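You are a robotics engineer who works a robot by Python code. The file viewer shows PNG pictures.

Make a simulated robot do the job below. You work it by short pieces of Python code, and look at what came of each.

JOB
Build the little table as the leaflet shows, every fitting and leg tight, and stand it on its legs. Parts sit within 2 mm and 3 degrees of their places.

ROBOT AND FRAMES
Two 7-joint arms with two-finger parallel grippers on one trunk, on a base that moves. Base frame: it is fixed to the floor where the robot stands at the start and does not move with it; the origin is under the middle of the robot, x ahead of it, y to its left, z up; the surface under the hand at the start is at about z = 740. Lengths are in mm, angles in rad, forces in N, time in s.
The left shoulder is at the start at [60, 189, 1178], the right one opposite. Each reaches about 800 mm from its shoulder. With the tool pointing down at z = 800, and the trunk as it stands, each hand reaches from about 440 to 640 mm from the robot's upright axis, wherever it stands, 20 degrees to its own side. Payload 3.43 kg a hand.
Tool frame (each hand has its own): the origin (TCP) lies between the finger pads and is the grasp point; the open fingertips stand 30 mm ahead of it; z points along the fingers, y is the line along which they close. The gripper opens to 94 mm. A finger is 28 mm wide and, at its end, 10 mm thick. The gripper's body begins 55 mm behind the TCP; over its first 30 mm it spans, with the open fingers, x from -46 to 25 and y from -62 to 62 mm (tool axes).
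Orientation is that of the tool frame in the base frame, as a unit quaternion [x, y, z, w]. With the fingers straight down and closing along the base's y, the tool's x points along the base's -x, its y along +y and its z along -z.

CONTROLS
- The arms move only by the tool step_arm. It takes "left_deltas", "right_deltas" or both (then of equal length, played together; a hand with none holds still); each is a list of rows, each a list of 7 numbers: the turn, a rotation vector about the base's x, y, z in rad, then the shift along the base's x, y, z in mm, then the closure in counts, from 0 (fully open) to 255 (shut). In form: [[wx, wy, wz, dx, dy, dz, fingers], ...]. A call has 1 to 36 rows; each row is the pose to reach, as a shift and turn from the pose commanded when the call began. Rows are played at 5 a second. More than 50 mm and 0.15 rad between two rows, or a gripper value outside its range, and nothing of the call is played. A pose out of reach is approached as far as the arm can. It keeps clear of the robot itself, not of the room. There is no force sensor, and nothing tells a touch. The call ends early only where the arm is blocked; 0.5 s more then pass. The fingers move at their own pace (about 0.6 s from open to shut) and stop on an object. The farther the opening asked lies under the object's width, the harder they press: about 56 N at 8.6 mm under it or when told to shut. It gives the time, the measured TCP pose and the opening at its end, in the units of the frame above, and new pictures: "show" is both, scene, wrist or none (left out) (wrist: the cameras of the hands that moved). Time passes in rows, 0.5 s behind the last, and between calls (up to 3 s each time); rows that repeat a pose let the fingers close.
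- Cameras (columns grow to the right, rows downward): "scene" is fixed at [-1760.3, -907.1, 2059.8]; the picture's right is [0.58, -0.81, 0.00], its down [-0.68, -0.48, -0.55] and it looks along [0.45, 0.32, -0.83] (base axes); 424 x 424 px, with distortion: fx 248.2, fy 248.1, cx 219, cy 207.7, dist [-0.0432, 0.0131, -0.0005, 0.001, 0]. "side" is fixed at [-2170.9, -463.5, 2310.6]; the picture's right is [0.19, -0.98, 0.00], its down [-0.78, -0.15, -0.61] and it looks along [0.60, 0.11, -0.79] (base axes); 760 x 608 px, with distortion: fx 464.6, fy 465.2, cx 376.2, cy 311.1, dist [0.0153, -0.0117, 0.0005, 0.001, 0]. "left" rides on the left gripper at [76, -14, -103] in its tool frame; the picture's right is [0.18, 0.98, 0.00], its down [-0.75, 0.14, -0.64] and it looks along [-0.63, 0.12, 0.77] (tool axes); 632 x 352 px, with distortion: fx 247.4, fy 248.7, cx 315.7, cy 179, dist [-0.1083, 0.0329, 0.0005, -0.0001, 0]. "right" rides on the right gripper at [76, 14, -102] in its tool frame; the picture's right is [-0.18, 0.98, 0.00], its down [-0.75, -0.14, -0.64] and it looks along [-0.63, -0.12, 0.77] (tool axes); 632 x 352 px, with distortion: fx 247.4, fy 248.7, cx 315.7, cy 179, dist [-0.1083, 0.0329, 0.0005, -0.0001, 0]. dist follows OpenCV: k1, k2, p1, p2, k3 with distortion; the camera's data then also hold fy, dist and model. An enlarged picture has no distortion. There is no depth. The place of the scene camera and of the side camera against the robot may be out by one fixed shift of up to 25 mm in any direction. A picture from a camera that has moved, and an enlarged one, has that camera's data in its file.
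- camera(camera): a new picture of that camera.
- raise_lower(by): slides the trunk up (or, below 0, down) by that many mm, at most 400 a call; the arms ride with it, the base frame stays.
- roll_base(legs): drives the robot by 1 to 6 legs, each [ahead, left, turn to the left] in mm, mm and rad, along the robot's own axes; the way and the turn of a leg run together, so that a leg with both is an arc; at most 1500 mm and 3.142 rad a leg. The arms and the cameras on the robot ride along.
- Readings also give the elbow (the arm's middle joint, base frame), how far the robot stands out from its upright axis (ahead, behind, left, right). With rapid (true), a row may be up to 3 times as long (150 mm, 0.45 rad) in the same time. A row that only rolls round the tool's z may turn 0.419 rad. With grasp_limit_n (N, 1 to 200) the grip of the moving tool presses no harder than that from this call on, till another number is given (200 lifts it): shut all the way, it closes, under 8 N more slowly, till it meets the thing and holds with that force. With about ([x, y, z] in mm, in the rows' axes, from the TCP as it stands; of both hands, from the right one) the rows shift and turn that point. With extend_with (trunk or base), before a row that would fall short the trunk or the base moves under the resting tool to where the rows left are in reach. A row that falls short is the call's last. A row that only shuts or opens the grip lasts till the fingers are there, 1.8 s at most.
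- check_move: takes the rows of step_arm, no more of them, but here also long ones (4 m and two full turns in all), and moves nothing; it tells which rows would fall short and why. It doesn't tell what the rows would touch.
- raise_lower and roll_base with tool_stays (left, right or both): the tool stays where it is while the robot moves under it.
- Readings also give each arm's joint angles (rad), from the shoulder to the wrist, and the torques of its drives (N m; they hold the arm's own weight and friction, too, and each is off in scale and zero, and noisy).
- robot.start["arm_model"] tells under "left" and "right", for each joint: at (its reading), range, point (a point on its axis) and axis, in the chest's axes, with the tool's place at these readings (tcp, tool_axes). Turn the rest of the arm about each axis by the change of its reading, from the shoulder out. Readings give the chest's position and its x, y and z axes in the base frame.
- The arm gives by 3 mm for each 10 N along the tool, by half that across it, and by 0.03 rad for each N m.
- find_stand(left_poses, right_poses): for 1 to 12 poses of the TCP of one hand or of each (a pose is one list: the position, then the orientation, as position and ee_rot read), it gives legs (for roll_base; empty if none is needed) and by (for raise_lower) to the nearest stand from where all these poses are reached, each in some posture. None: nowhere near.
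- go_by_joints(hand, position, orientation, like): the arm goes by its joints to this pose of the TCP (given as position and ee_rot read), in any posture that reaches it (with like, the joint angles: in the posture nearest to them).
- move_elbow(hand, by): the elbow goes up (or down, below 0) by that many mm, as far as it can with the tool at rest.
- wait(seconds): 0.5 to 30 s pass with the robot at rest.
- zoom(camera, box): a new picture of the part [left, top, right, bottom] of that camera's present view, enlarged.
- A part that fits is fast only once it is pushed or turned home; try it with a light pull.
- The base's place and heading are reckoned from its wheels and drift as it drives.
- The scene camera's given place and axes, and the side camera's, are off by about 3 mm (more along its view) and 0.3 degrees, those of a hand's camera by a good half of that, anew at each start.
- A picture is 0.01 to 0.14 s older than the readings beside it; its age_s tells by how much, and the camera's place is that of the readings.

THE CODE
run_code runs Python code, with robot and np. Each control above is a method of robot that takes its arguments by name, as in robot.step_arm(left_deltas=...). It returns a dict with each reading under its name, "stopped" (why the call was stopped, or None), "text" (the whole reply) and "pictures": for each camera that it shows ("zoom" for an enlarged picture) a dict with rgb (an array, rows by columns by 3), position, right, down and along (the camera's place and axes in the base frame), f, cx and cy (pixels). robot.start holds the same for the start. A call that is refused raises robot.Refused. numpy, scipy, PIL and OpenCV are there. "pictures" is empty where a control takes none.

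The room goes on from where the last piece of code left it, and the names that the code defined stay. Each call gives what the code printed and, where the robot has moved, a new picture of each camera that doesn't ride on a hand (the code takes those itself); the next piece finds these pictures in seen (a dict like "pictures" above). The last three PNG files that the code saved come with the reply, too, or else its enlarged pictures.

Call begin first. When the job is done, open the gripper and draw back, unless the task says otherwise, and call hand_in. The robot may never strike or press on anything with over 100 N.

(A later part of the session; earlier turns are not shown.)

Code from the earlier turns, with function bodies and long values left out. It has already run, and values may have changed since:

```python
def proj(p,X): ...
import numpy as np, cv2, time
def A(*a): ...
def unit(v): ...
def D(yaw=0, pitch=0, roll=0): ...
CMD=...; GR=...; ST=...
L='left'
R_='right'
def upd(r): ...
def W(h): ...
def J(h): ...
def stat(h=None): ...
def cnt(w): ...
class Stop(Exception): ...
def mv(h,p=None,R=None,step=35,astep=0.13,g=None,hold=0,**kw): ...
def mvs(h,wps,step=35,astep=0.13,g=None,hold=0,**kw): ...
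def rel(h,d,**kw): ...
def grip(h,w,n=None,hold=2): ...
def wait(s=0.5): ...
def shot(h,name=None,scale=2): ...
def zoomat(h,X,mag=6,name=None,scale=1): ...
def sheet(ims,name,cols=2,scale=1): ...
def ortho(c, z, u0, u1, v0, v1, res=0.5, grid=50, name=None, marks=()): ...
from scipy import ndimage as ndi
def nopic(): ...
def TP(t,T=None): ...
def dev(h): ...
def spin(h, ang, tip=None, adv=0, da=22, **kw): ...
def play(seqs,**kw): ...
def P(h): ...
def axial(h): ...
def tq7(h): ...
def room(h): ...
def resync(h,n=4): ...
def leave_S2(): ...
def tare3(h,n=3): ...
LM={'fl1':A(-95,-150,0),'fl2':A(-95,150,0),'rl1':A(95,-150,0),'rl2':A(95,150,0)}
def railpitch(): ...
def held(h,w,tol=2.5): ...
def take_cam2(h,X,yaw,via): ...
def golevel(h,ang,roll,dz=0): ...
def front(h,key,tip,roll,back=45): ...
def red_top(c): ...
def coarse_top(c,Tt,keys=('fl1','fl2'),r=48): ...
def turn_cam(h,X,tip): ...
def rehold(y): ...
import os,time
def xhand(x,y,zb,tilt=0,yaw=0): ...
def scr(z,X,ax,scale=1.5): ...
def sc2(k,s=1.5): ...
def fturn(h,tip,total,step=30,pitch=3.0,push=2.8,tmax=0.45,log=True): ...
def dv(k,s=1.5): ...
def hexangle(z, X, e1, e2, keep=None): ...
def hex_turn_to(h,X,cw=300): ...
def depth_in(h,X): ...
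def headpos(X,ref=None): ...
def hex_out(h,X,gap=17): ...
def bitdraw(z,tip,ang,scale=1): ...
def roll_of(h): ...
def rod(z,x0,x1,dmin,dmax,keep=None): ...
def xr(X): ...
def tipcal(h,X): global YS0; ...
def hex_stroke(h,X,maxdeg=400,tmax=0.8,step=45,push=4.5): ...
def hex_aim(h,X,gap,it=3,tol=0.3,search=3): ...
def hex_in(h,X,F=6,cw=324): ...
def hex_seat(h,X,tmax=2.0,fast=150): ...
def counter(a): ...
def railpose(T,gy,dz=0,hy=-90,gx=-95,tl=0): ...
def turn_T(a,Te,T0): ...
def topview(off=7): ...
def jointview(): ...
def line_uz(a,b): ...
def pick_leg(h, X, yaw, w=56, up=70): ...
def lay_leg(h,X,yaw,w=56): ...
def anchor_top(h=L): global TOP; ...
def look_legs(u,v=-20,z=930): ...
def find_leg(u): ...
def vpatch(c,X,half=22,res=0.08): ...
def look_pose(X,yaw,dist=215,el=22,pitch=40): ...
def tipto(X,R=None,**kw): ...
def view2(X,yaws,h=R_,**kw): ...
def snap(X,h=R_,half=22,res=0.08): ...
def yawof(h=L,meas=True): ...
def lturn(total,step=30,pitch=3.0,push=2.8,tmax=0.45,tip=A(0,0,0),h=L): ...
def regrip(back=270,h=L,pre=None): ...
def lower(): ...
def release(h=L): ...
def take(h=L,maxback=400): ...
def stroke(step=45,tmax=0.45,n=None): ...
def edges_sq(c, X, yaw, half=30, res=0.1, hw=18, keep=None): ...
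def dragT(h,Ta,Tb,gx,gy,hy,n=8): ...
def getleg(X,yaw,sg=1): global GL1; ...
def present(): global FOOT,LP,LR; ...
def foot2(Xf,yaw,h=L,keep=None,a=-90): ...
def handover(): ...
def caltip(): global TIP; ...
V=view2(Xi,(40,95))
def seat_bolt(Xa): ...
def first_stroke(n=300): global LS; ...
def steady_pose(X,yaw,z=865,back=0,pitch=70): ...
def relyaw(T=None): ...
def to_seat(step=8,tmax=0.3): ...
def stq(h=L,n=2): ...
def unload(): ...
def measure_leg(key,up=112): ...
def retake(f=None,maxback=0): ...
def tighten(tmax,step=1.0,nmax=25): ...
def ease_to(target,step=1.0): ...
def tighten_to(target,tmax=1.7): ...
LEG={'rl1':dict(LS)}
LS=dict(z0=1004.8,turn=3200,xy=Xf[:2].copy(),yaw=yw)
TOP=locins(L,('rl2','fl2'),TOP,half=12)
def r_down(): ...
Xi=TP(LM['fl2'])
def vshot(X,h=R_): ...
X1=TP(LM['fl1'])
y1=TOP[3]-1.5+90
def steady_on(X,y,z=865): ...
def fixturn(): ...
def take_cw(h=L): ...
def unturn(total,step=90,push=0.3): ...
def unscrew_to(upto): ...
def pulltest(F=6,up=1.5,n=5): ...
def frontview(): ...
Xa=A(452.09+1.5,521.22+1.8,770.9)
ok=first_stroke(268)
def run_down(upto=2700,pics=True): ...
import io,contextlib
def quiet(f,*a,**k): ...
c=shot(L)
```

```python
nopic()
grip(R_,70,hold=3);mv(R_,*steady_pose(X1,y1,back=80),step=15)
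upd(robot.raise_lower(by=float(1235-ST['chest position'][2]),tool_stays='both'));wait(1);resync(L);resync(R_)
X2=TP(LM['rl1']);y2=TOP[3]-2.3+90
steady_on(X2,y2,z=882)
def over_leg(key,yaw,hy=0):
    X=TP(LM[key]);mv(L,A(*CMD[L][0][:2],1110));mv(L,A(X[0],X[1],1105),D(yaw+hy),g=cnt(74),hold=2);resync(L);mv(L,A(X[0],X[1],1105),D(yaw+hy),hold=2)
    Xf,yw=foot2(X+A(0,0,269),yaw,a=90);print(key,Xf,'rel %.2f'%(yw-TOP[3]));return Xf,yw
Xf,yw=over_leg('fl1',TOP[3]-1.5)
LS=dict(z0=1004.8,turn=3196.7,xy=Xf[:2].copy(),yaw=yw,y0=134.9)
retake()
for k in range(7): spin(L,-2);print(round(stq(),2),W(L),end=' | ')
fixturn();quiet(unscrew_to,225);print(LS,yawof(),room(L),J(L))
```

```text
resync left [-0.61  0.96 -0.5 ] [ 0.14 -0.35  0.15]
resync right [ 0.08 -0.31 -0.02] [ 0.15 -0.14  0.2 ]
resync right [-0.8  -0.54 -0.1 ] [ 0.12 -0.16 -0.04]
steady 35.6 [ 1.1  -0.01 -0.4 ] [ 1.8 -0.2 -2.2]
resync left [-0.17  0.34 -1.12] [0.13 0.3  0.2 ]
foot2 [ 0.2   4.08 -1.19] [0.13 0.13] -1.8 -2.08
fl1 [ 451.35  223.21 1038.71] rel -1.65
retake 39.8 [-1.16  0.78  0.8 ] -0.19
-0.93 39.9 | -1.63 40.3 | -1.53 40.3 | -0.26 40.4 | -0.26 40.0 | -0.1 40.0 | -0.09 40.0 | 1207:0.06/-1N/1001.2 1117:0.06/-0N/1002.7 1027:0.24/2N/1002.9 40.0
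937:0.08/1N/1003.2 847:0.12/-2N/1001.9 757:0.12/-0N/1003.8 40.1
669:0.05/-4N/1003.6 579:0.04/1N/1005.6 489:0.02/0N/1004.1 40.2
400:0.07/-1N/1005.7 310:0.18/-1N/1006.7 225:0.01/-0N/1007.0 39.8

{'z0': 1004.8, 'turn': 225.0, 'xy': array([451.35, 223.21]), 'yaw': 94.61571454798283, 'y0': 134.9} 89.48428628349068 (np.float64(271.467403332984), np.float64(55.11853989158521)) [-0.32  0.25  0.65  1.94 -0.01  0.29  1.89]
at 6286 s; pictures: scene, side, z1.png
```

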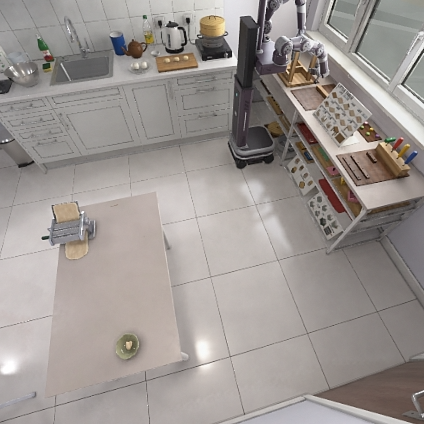

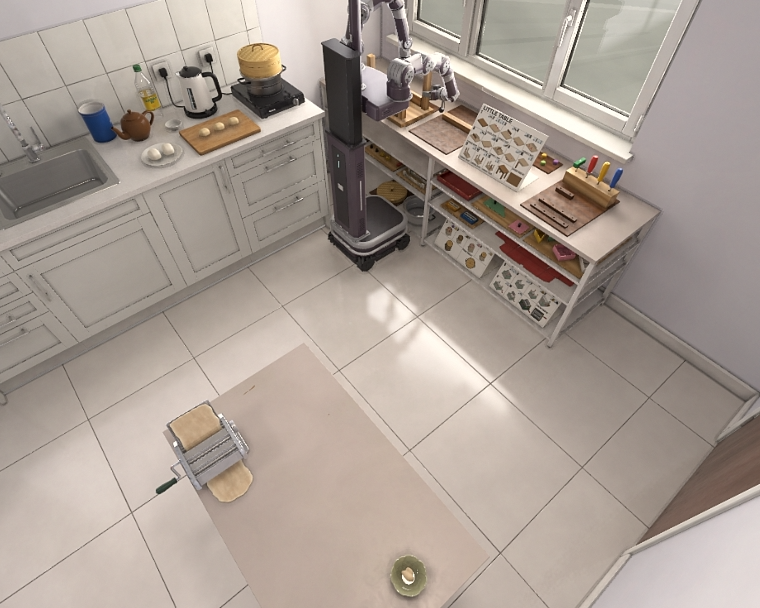

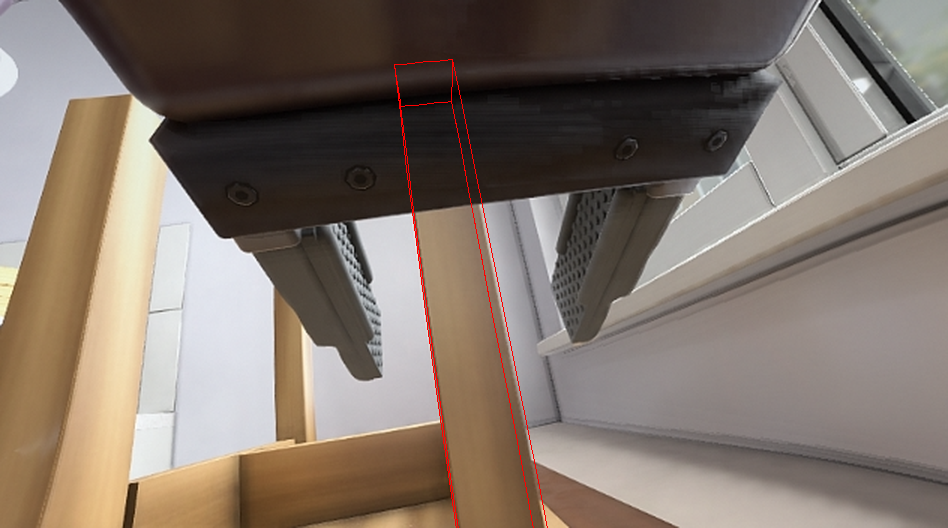

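```python
nopic()
grip(R_,70,hold=3);mv(R_,*steady_pose(X2,y2,z=882,back=85),step=15)
Xi=TP(LM['fl1'])+A(0,3,0)
mvs(R_,[(A(560,90,880),D(100,50)),look_pose(Xi,110)],step=20,astep=.1,g=cnt(94),hold=1)
def free_to(ynew):
    if not pulltest(): raise Stop('already free')
    release();fixturn();take_cw();n=(ynew-yawof(L,False))%360;print('free by',n,LS['turn'],room(L))
    unturn(n,step=60,push=1.5);z1=P(L)[2];p0=CMD[L][0].copy()
    for k in range(5):
        rel(L,(0,0,1.8),hold=1);a=axial(L)
        if a[0]<-8: mv(L,p0);raise Stop('not free')
    mv(L,A(*CMD[L][0][:2],z1+6),hold=2);print('rose',P(L)[2]-z1,axial(L),dev(L),yawof());return z1
z1=free_to(143.2)
V=view2(Xi,(110,50));print([v[1] for v in V],dev(L),CMD[L][0])
```

```text
pull at turn 225: -11 N, rose 0.3 True
free by 233.7157985657796 226.03249141835428 (np.float64(89.89707805602617), np.float64(236.6888651685431))
166:0.07/3N/1005.5 106:0.00/3N/1005.8 46:0.09/2N/1006.4 -7:0.12/0N/1006.1 40.0
Traceback (most recent call last):
  File "code397", line 13, in <module>
    z1=free_to(143.2)
  File "code397", line 11, in free_to
    if a[0]<-8: mv(L,p0);raise Stop('not free')
                         ^^^^^^^^^^^^^^^^^^^^^^
Stop: not free
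at 6310 s; pictures: scene, side
```

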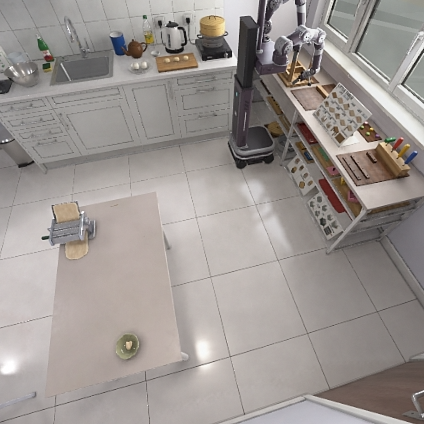

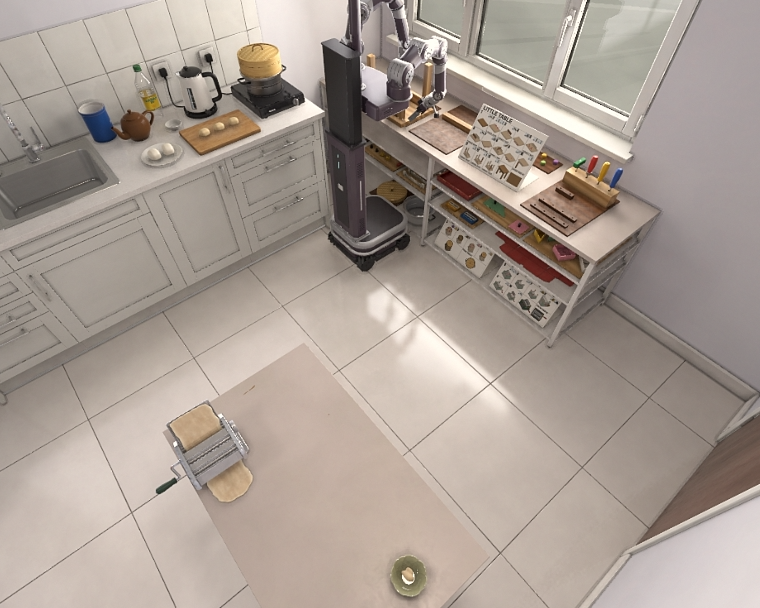

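```python
nopic()
hit=stroke(step=60,n=180);print(LS,yawof(),room(L))
z1=free_to(143.2)
V=view2(Xi,(110,50));print([v[1] for v in V],dev(L),CMD[L][0])
```

```text
60:0.06/4N/1006.5 120:0.19/0N/1006.3 180:0.00/0N/1006.4
{'z0': 1004.8, 'turn': 172.31669285257468, 'xy': array([451.35, 223.21]), 'yaw': 89.48420143422038, 'y0': 134.9} -37.133187220811806 (np.float64(144.2134770344282), np.float64(182.37246619014104))
pull at turn 172: -6 N, rose -0.4 True
free by 270.1717806615601 171.8716290683429 (np.float64(53.57155384473197), np.float64(273.0143893798373))
111:0.06/-2N/1005.5 51:0.16/3N/1007.0 -8:0.16/2N/1007.2 -68:0.21/-0N/1005.9 -98:0.16/2N/1006.4 39.9
rose 7.7000000000000455 (-3.998977194385433, 1.7000000000000763) [-0.55 -0.99  1.7 ] 142.86630669748803
[array([ 0.94,  0.34, -0.  ]), array([ 0.77, -0.64,  0.  ])] [-0.69 -0.71  1.7 ] [ 451.35  223.21 1012.4 ]
at 6340 s; pictures: scene, side, z1.png
```

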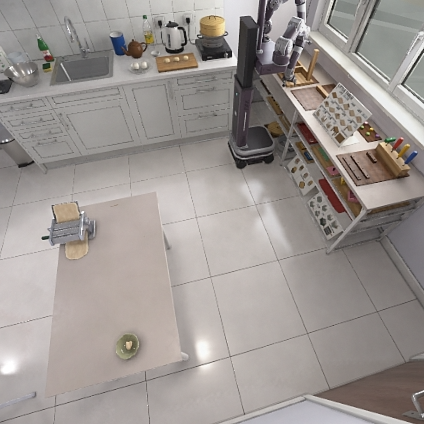

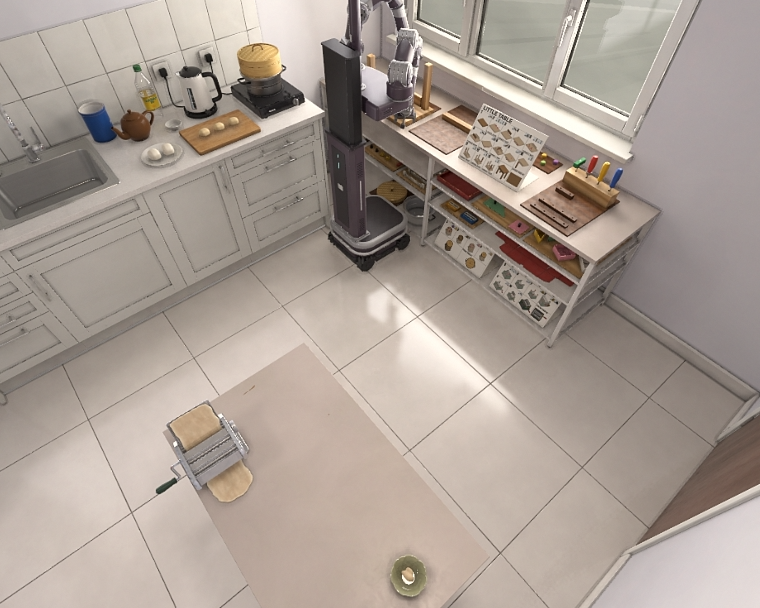

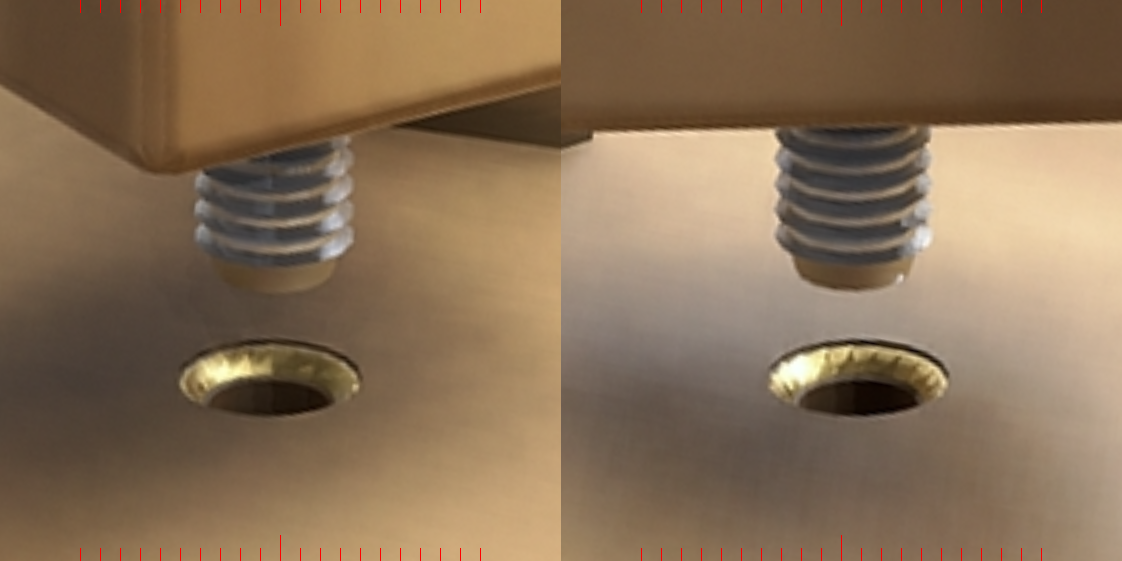

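```python
nopic()
mv(L,None,D(145.7),hold=2);print(yawof(),J(L))
TIP=A(0,0,237.5);Xa=A(451.35,223.1,770.9);tare3(L,2);seat_bolt(Xa);print(yawof(),P(L))
if P(L)[2]>z1+1.5: raise Stop('high')
if axial(L)[0]<8.5: rel(L,(0,0,-0.6),hold=1)
ok=first_stroke(300);LS['z0']=1004.8;print(LS)
if ok:
    quiet(run_down,3100)
    mv(R_,A(500,90,890),D(80,55),step=25,astep=.1);steady_on(X2,y2,z=882)
    to_seat(step=4,tmax=0.45)
```

```text
145.3013181676888 [-0.32  0.24  0.63  1.94 -0.02  0.33  2.87]
1.5 [-0.8  0.7] [-0.2  -0.82  0.7 ] [-1.1  0.4  0.8]
0 [-0.5  0.9] [-1.09  0.68  0.9 ] [-0.1 -0.3  0.5]
-1.5 [-1.5  2.1] [-0.39  0.24  2.1 ] [-1.4  0.1  1.5]
-3 [4.1 0.7] [-0.68 -0.18  0.7 ] [ 0.9 -0.2 -4.1]
-4.5 [4.  1.7] [-0.33 -0.11  1.7 ] [ 1.1  0.1 -4. ]
-6 [8.5 3.9] [0.18 0.8  3.9 ] [ 0.7 -0.1 -8.5]
145.22958485134043 [ 451.53  223.9  1006.3 ]
30:0.08/8N/1006.1 60:0.12/9N/1006.0 90:0.01/5N/1006.0 120:0.04/7N/1005.9 150:0.10/6N/1005.0 180:0.10/5N/1005.1 210:0.03/7N/1005.1 240:0.06/5N/1004.9 270:0.09/6N/1003.6 300:0.08/5N/1004.3
[-1.1  0.7] 0.1
[-7.6 -1.3] 0.1
(-0.5161499652792213, 0.7000000000000582) [ 0.37 -0.55  0.7 ] -154.58365980684724 (np.float64(25.49662188332165), np.float64(301.0893213412476)) True
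{'z0': 1004.8, 'turn': 300, 'xy': array([451.35, 223.1 ]), 'y0': 145.22958485134043}
90:0.22/-2N/996.6 180:0.22/3N/997.7 270:0.18/-1N/997.6
take w 40.2 dev [ 1.15 -0.49  1.25] F [-1.7  1.6  1.8] room [288.  38.] q6 0.278
90:0.04/3N/995.2 91:0.16/1N/995.2
{'z0': 1004.8, 'turn': 3100.0, 'xy': array([451.35, 223.1 ]), 'y0': 145.22958485134043, 'yaw': -163.01511016201147} 14.761231781711404 False

resync right [0.22 0.17 0.6 ] [-0.29  0.11 -0.11]
steady 35.4 [-1.38 -0.03  0.2 ] [ 1.4  1.4 -1.5]
take w 40.1 dev [ 0.36 -1.12  0.86] F [ 1.4  0.3 -3.5] room [285.  42.] q6 0.274
seat at 3208.0 rel -2.1 tq 0.86 40.5
at 6562 s; pictures: scene, side, z2.png, z1.png
```

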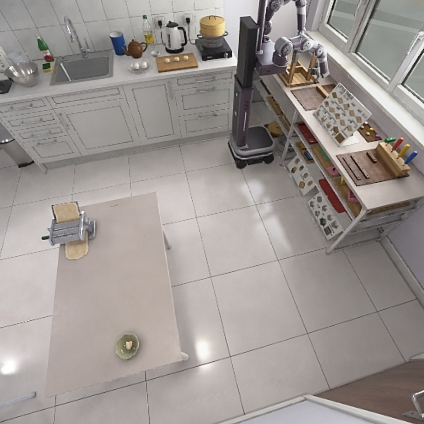

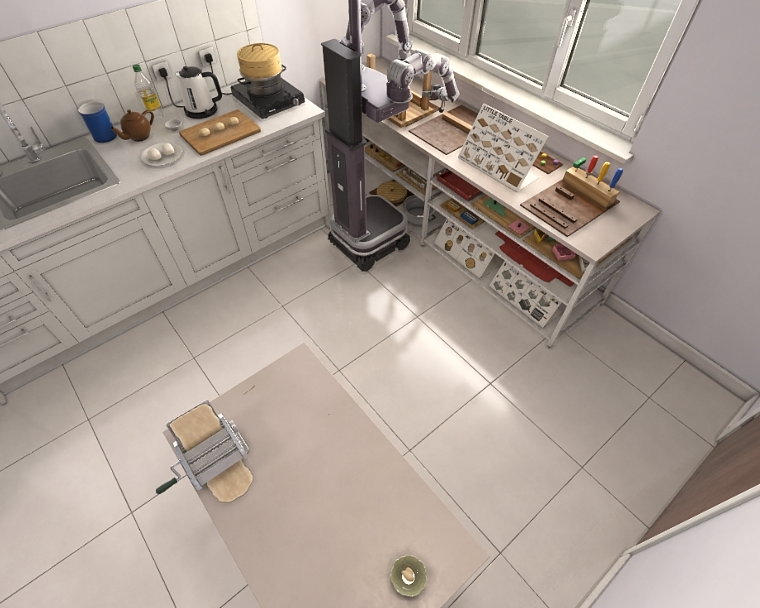

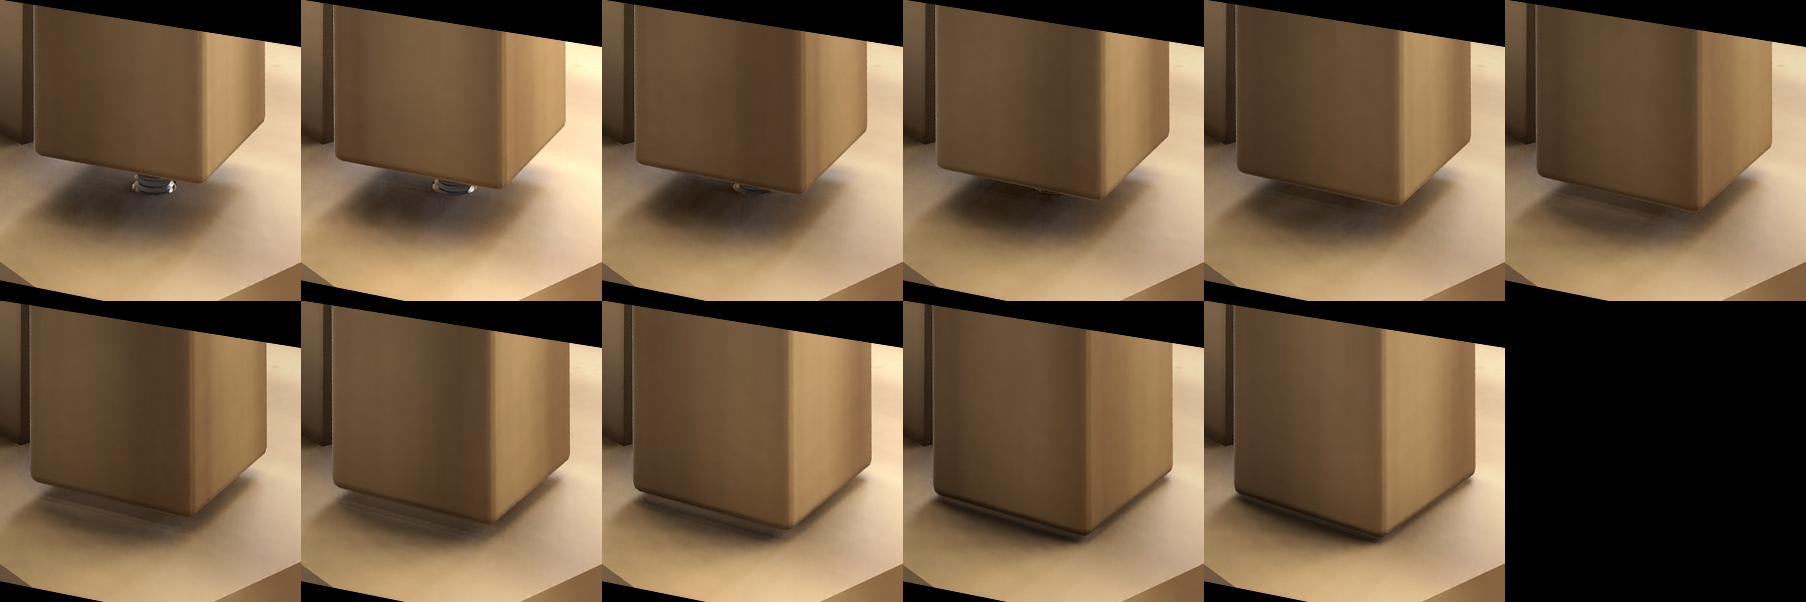

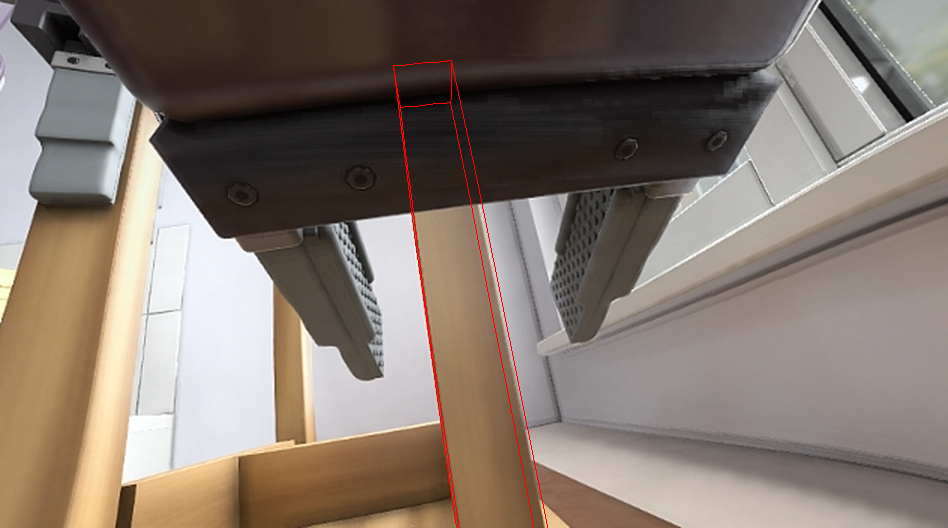

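```python
nopic()
t0=time.time()
def fast_unscrew(upto):
    while LS['turn']>upto+3:
        release();fixturn();take_cw();n=min(room(L)[1]-3,270,LS['turn']-upto);spin(L,-n,da=20);LS['turn']-=n
        if abs(W(L)-40)>1.5 or tq7(L)>0.6: print(W(L),tq7(L));raise Stop('bind')
def fast_down(upto=3100):
    while LS['turn']<upto-5:
        release();fixturn();quiet0(take);n=min(room(L)[0]-2,270,upto-LS['turn']);spin(L,n,da=20);LS['turn']+=n
        if abs(W(L)-40)>1.5 or tq7(L)>0.6: print(W(L),tq7(L),LS);raise Stop('bind')
def quiet0(f,*a,**k):
    with contextlib.redirect_stdout(io.StringIO()): return f(*a,**k)
for k in range(5): spin(L,-2)
fixturn();fast_unscrew(165);print(LS,yawof(),room(L),time.time()-t0)
grip(R_,70,hold=3);mv(R_,*steady_pose(X2,y2,z=882,back=85),step=15)
mvs(R_,[(A(560,90,880),D(100,50)),look_pose(Xi,110)],step=20,astep=.1,g=cnt(94),hold=1)
print(pulltest());release();fixturn();take_cw();print(LS['turn'],yawof(),room(L))
```

```text
{'z0': 1004.8, 'turn': 165.0, 'xy': array([451.35, 223.1 ]), 'y0': 145.22958485134043, 'yaw': 90.35730391698814} -110.28894968904555 (np.float64(71.10406237573517), np.float64(255.48188084883407)) 344.9095423221588
pull at turn 165: -7 N, rose -0.9 True
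True
165.9907860589076 -111.09683691317113 (np.float64(69.21330165180346), np.float64(257.3726415727658))
at 6715 s; pictures: scene, side
```

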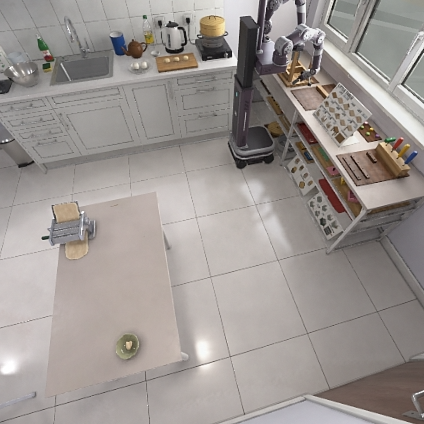

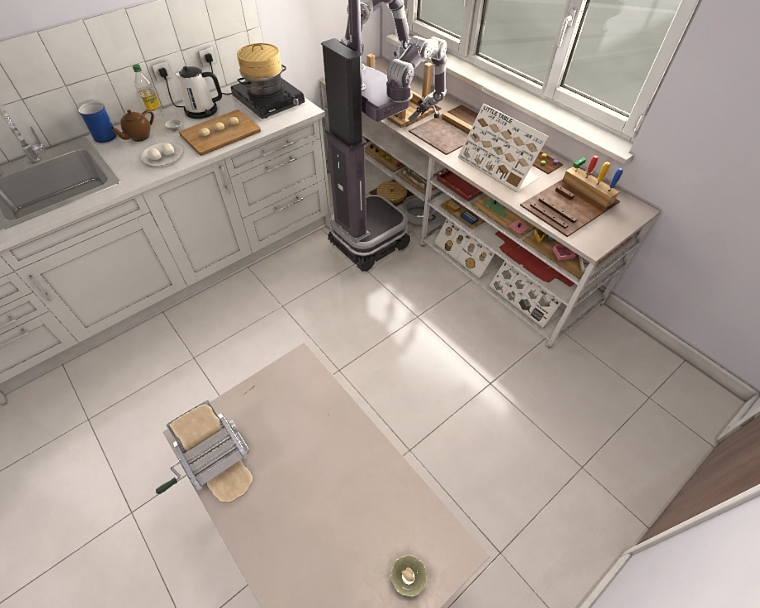

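```python
nopic()
def come_free(n,ynew):
    unturn(n,step=90,push=1.5);z1=P(L)[2];p0=CMD[L][0].copy()
    for k in range(5):
        rel(L,(0,0,1.8),hold=1);a=axial(L)
        if a[0]<-8: mv(L,p0);raise Stop('not free')
    mv(L,A(*CMD[L][0][:2],z1+6.5),hold=1);spin(L,(yawof(L,False)-ynew+180)%360-180);mv(L,None,D(ynew),hold=2);print('rose',P(L)[2]-z1,axial(L),dev(L),yawof(),room(L));return z1
z1=come_free(254,61.5)
V=view2(Xi,(110,50));print([v[1] for v in V],dev(L),CMD[L][0])
```

```text
75:0.17/0N/1008.9 -14:0.14/-1N/1009.2 -88:0.02/-3N/1008.2 39.9
rose 9.0 (-2.3144264888897066, 2.5000000000000417) [-0.75 -0.25  2.5 ] 61.43727374147188 (np.float64(242.87680935595597), np.float64(83.70913386861328))
[array([ 0.94,  0.34, -0.  ]), array([ 0.77, -0.64,  0.  ])] [-0.33 -0.11  2.4 ] [ 451.35  223.1  1014.7 ]
at 6731 s; pictures: scene, side, z1.png
```

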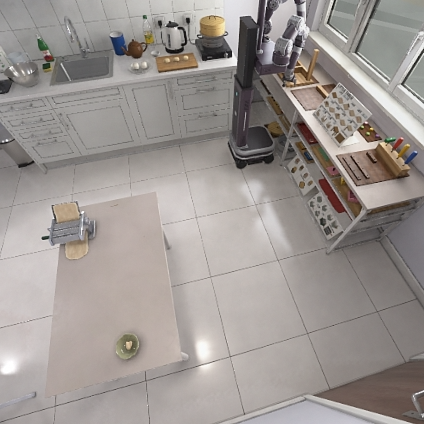

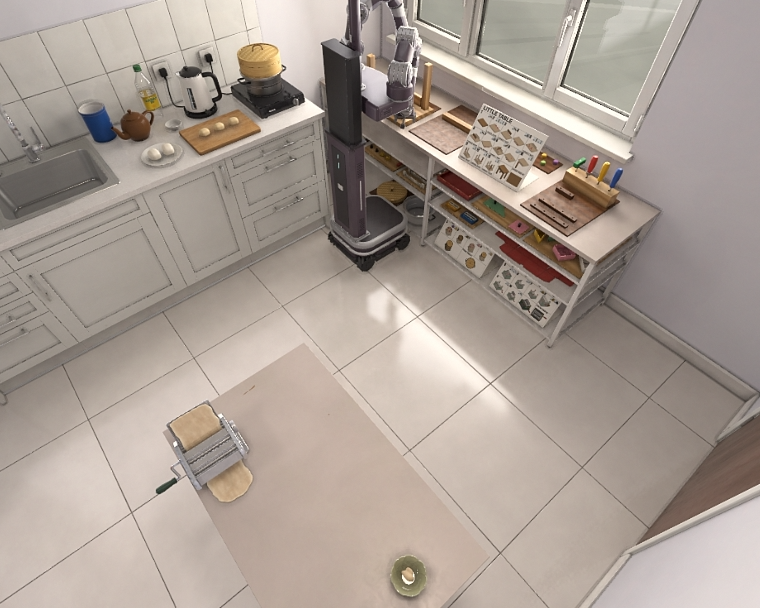

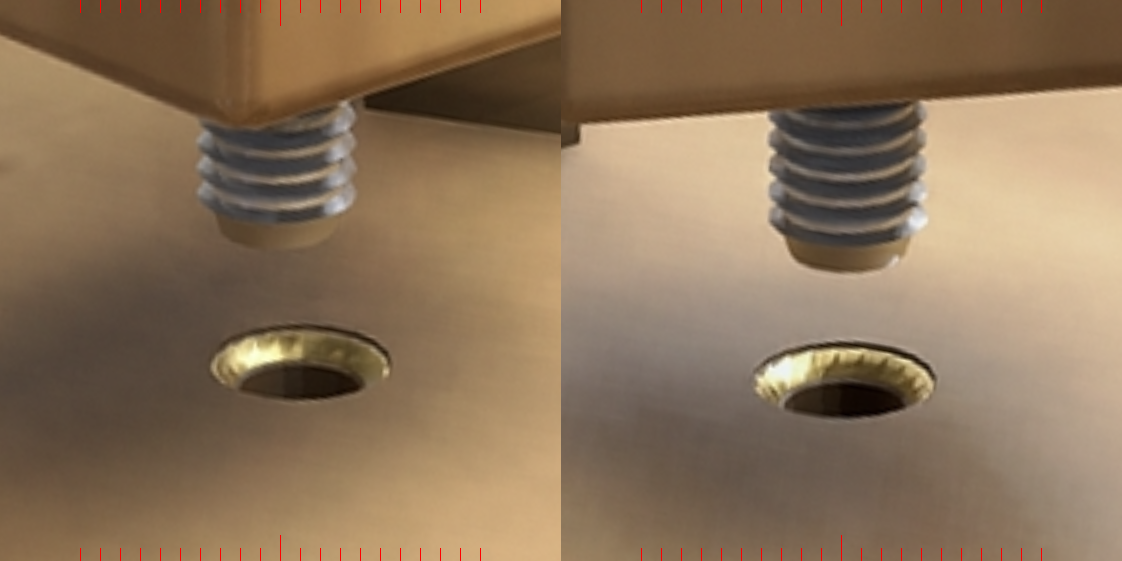

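```python
nopic()
TIP=A(0,0,238.8);Xa=A(451.35+0.7,223.1+1.1,770.9);tare3(L,3);seat_bolt(Xa);print(yawof(),P(L))
if P(L)[2]>z1+1.5: raise Stop('high')
def favg(n=4):
    f=[]
    for k in range(n): play({L:[(*CMD[L],GR[L])]});f.append(axial(L)[0])
    return round(float(np.mean(f)),1)
def set_push(F=9.5):
    for k in range(4):
        f=favg(3)
        if abs(f-F)<1.0: break
        rel(L,(0,0,-np.clip((F-f)*0.27,-1,1)),hold=1)
    print('push',f,yawof())
set_push()
ok=first_stroke(238);LS['z0']=1004.8;LS['xy']=A(451.6,223.4);print(LS)
if ok:
    fast_down(3150)
    mv(R_,A(500,90,890),D(80,55),step=25,astep=.1);steady_on(X2,y2,z=882)
    to_seat(step=4,tmax=0.45)
```

```text
1.5 [0.9 1.9] [-0.52 -0.59  1.9 ] [ 0.5 -1.  -0.9]
0 [-1.5  1.3] [ 1.04 -0.19  1.3 ] [-2.1 -0.1  1.5]
-1.5 [1.4 1.6] [0.27 0.04 1.6 ] [ 0.9 -0.1 -1.4]
-3 [-1.7  2.5] [-0.15  0.18  2.5 ] [-0.9  0.3  1.7]
-4.5 [2.  2.8] [-0.59 -0.66  2.8 ] [ 0.7 -1.4 -2. ]
-6 [4.1 4.2] [-0.44 -0.23  4.2 ] [ 0.8 -0.6 -4.1]
-7.5 [9.9 5.9] [ 0.96 -0.54  5.9 ] [ 0.4 -0.5 -9.9]
61.4374407872655 [ 453.01  223.66 1008.1 ]
push 10.2 61.43745802209532
30:0.15/8N/1007.1 60:0.16/8N/1006.7 90:0.12/5N/1004.4 120:0.07/8N/1004.2 150:0.10/3N/1004.9 180:0.17/7N/1004.7 210:0.14/5N/1004.5 238:0.08/5N/1005.1
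[-1.7  1.4] 0.0
[-4.5  0.7] 1.3
[-11.9  -1. ] 1.6
(-1.3647367348669321, 2.2999999999999927) [ 0.32 -0.89  2.3 ] -176.8046835698694 (np.float64(4.068000345428855), np.float64(322.5179428791404)) False
{'z0': 1004.8, 'turn': 238, 'xy': array([451.6, 223.4]), 'y0': 61.43745802209532}
at 6753 s; pictures: scene, side, z1.png
```

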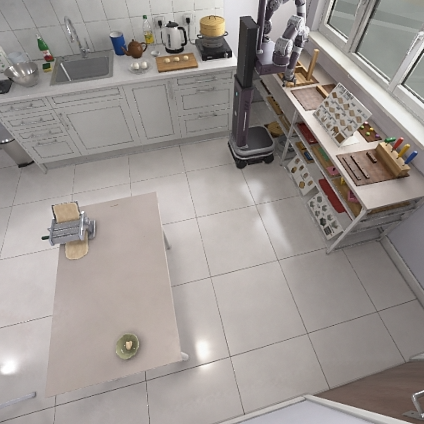

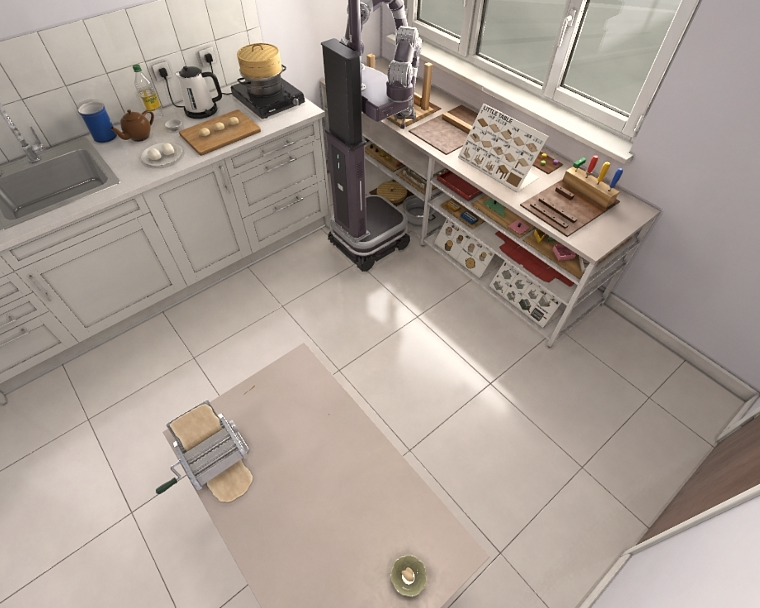

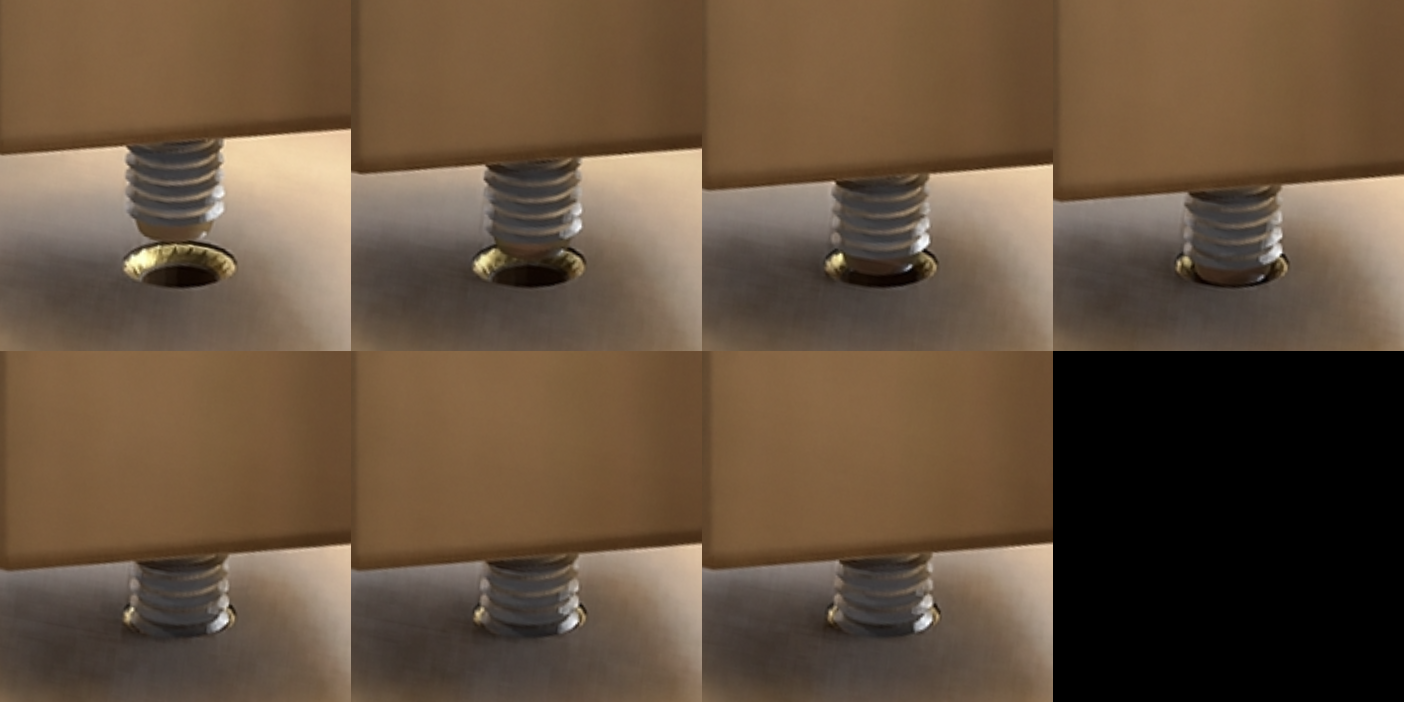

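```python
nopic()
ok=pulltest(F=8)
if ok:
    fast_down(3150);sheet([snap(Xi,half=30,res=.12)],'z2.png',1)
    mv(R_,A(500,90,890),D(80,55),step=25,astep=.1);steady_on(X2,y2,z=882)
    to_seat(step=4,tmax=0.45)
```

```text
pull at turn 238: -8 N, rose -0.1 True
resync right [-0.1   0.28 -0.5 ] [ 0.06 -0.06  0.14]
steady 35.6 [-1.01  0.46  1.6 ] [ 0.9 -2.  -2.1]
take w 40.3 dev [-0.25 -1.62  3.94] F [ 0.7  0.6 -3. ] room [242.  85.] q6 0.269
seat at 3202.0 rel 9.8 tq 0.97 40.3
at 6910 s; pictures: scene, side, z2.png, z1.png
```

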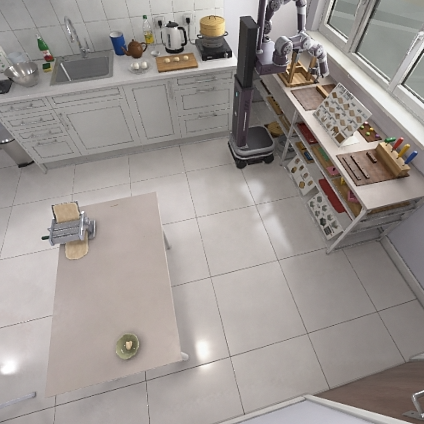

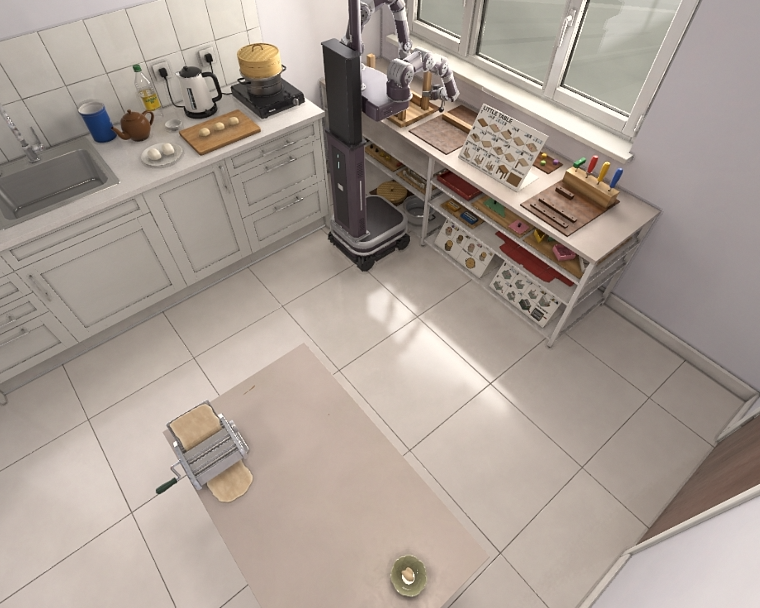

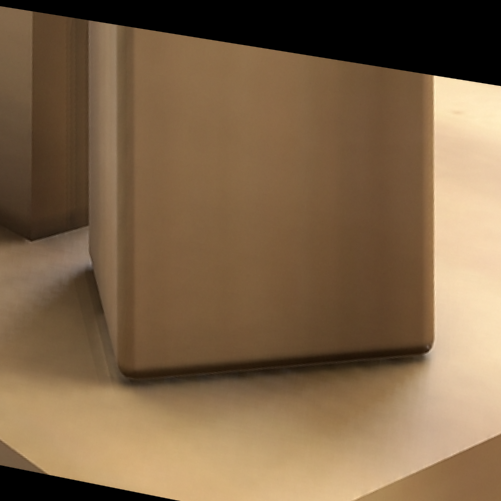

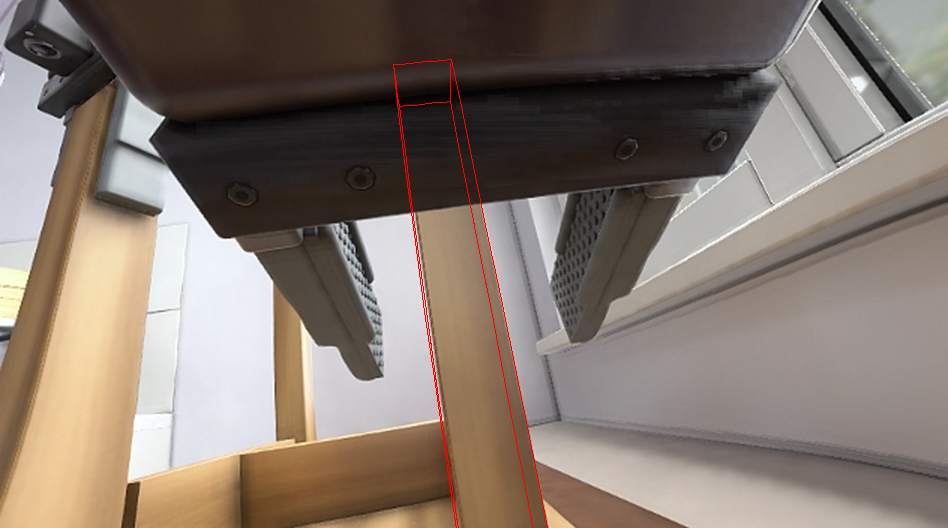

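```python
nopic()
tighten(2.15,0.8);unload();f=measure_leg('fl1')
```

```text
9.0:1.16/40.3 8.3:1.28/40.3 7.9:1.31/40.3 7.2:1.49/40.3 6.7:1.62/40.3 6.0:1.70/40.3 5.3:1.78/40.4 4.5:1.61/40.4 4.0:1.82/40.7 3.2:1.89/40.8 2.4:2.01/41.0 1.5:1.95/41.1 0.8:2.04/41.5 -0.2:1.62/42.0 -0.6:1.86/41.9 -1.3:2.15/42.3 -2.2:2.15/42.3 -2.8:2.17/42.5 [-1.66 -0.03  1.6 ]
unloaded rel 3.0 40.2 0.11
fl1 foot [0.81 4.71] rel yaw 3.87 35.32
at 6931 s; pictures: scene, side
```

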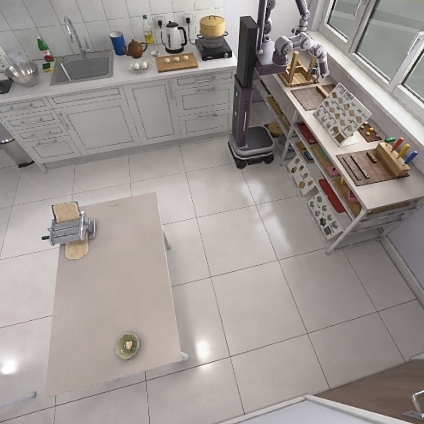

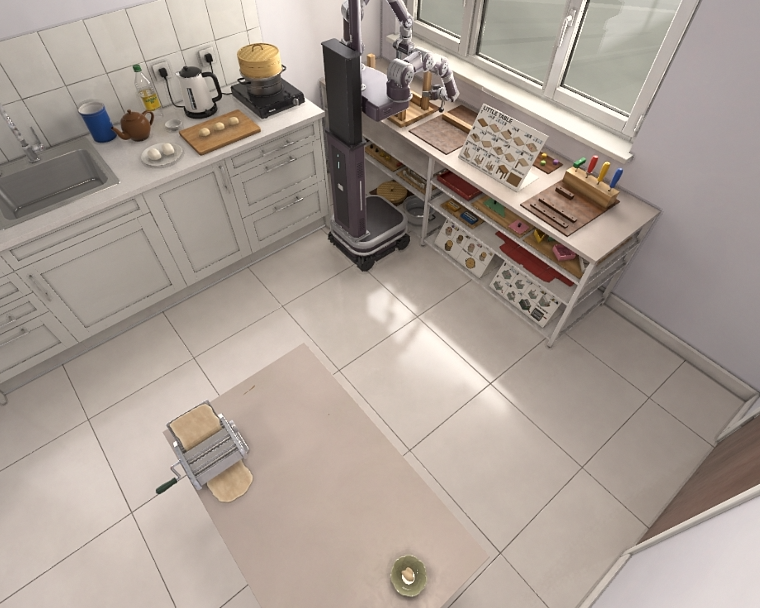

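```python
nopic()
def fitline(c,Pa,Pb,search=5,n=14,sgn=0):
    # a level edge from Pa to Pb: returns points found along it
    Pa=A(Pa);Pb=A(Pb);d=unit(Pb-Pa);e=np.cross([0,0,1.],d);s=np.arange(-search,search+.01,.1);pts=[]
    g=np.log(c['rgb'].astype(np.float32)+10)
    for t in np.linspace(0,1,n):
        X=Pa+(Pb-Pa)*t;prof=0
        Xs=(X[None,None]+s[None,:,None]*e+np.linspace(-4,4,9)[:,None,None]*d).reshape(-1,3);p=proj(c,Xs).astype(np.float32).reshape(9,-1,2)
        if p.min()<1 or p[...,0].max()>g.shape[1]-2 or p[...,1].max()>g.shape[0]-2: continue
        pr=cv2.remap(g,p[...,0],p[...,1],cv2.INTER_CUBIC).mean((0,2));gr=np.gradient(ndi.gaussian_filter1d(pr,4));gr=np.abs(gr) if sgn==0 else sgn*gr
        pts.append((t*np.linalg.norm(Pb-Pa),s[gr.argmax()]))
    pts=np.array(pts);k=np.ones(len(pts),bool)
    for it in range(3):
        co=np.polyfit(pts[k,0],pts[k,1],1);r=pts[:,1]-np.polyval(co,pts[:,0]);k=np.abs(r)<max(0.3,2.5*np.median(np.abs(r)))
    return np.degrees(np.arctan(co[0])),np.polyval(co,np.linalg.norm(Pb-Pa)/2),r[k].std(),k.sum()
def top_yaw():
    mv(L,A(*CMD[L][0][:2],1115));mv(L,A(520,370,1115),D(0),g=cnt(94),hold=2)
    out=[]
    for a,b in (((-86,-85,60),(-86,85,60)),((-104,-85,60),(-104,85,60)),((86,-70,60),(86,70,60)),((104,-70,60),(104,70,60))):
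        z=zoomat(L,TP((A(a)+A(b))/2),2.2);r=fitline(z,TP(a),TP(b));out.append(r[0]);print(np.round(r,2))
    return TOP[3]+np.median(out)
ty=top_yaw();print('top yaw',ty,'leg rel',f[1]-ty)
```

```text
[-0.43 -2.61  0.12  9.  ]
[ 4.81 -8.55  0.    2.  ]
[-0.38  0.27  0.07 12.  ]
[-0.43 -0.53  0.04 14.  ]
top yaw -0.7008890504317015 leg rel 4.277547924073304
at 6934 s; pictures: scene, side
```

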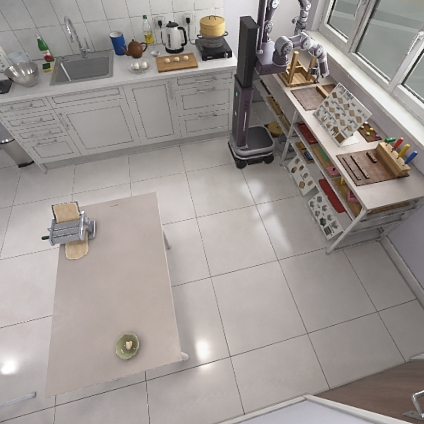

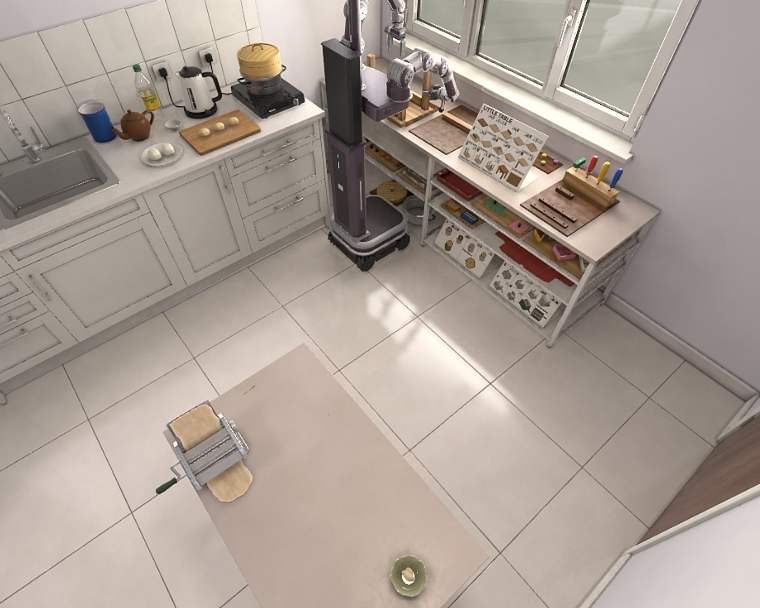

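```python
nopic()
TOP[3]=-0.6;TOP[:2]=A(547.6,371.5)
def tighten_est(target,tmax=2.7,step=0.8):
    out=[]
    for k in range(30):
        spin(L,step);t=stq();e=relyaw()+2.0*max(0,W(L)-40)+0.5*t;out.append('%.1f:%.2f/%.1f'%(e,t,W(L)))
        if (e<target and t>1.5) or t>tmax or W(L)>45: break
    print(' '.join(out),dev(R_))
mv(L,A(*LS['xy'],1110),D(f[1]),g=cnt(74),hold=1);resync(L);LS['xy']=f[0][:2].copy()
retake(f);tighten_est(1.9);unload();f=measure_leg('fl1')
```

```text
resync left [ 0.17 -0.83  2.03] [-0.08  0.18 -0.23]
retake 39.9 [ 0.13 -0.52  0.62] -0.38
3.6:-0.10/39.9 3.3:0.17/39.9 3.2:0.59/39.9 3.3:1.10/39.9 3.1:1.38/39.9 3.3:1.49/40.4 3.1:1.51/40.6 2.7:1.77/40.7 2.2:1.60/40.9 1.9:1.62/41.1 1.7:1.84/41.4 [-1.73  0.04  1.6 ]
unloaded rel 1.9 40.1 0.11
fl1 foot [0.8  1.16] rel yaw 2.57 34.92
at 6961 s; pictures: scene, side
```

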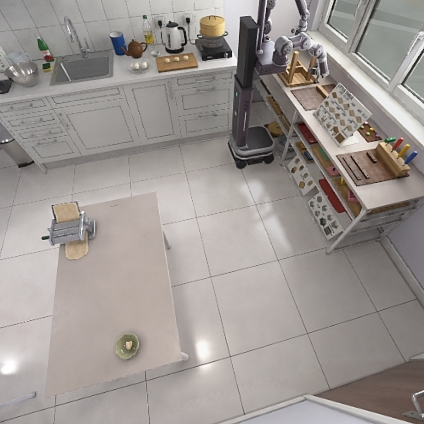

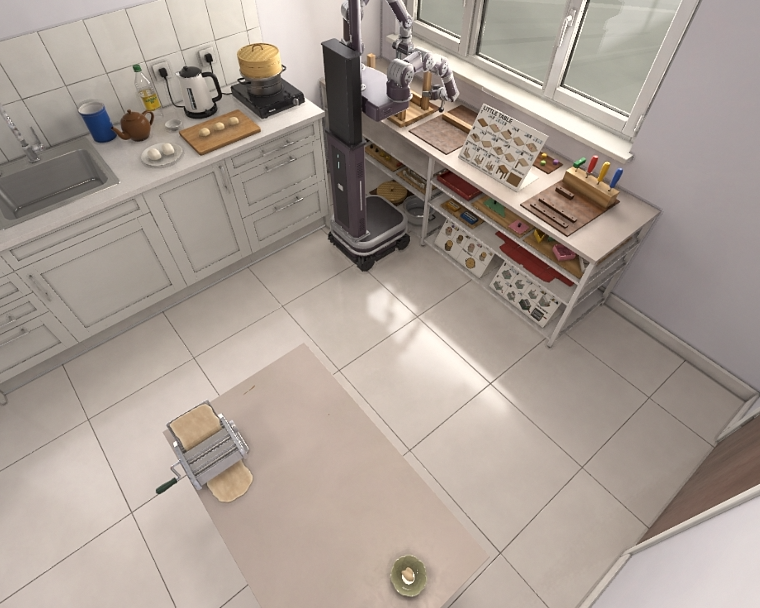

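```python
nopic()
retake(f);tighten_est(1.0,tmax=2.6);unload();f=measure_leg('fl1');LEG['fl1']=dict(LS)
ty=top_yaw();print('top yaw',ty,'leg rel',f[1]-ty)
```

```text
retake 40.3 [0.73 1.03 1.32] 0.18
2.9:0.45/40.3 2.7:0.70/40.3 2.5:1.01/40.3 2.4:1.46/40.3 2.3:1.76/40.3 2.0:1.92/40.4 1.8:1.75/40.7 1.2:2.02/40.7 1.2:2.05/41.0 0.7:1.93/41.3 [-1.66 -0.03  1.5 ]
unloaded rel 1.0 40.0 0.18
fl1 foot [-0.12  0.88] rel yaw 1.10 35.82
[-0.57 -1.91  0.07  8.  ]
code405:14: RankWarning: Polyfit may be poorly conditioned
  co=np.polyfit(pts[k,0],pts[k,1],1);r=pts[:,1]-np.polyval(co,pts[:,0]);k=np.abs(r)<max(0.3,2.5*np.median(np.abs(r)))
code405:14: RankWarning: Polyfit may be poorly conditioned
  co=np.polyfit(pts[k,0],pts[k,1],1);r=pts[:,1]-np.polyval(co,pts[:,0]);k=np.abs(r)<max(0.3,2.5*np.median(np.abs(r)))
code405:14: RankWarning: Polyfit may be poorly conditioned
  co=np.polyfit(pts[k,0],pts[k,1],1);r=pts[:,1]-np.polyval(co,pts[:,0]);k=np.abs(r)<max(0.3,2.5*np.median(np.abs(r)))
[-0.35 -1.58  0.    1.  ]
[-0.36 -0.33  0.07 12.  ]
[-0.37 -1.33  0.05 14.  ]
top yaw -0.9669689612299629 leg rel 1.4682337715416245
at 6985 s; pictures: scene, side
```

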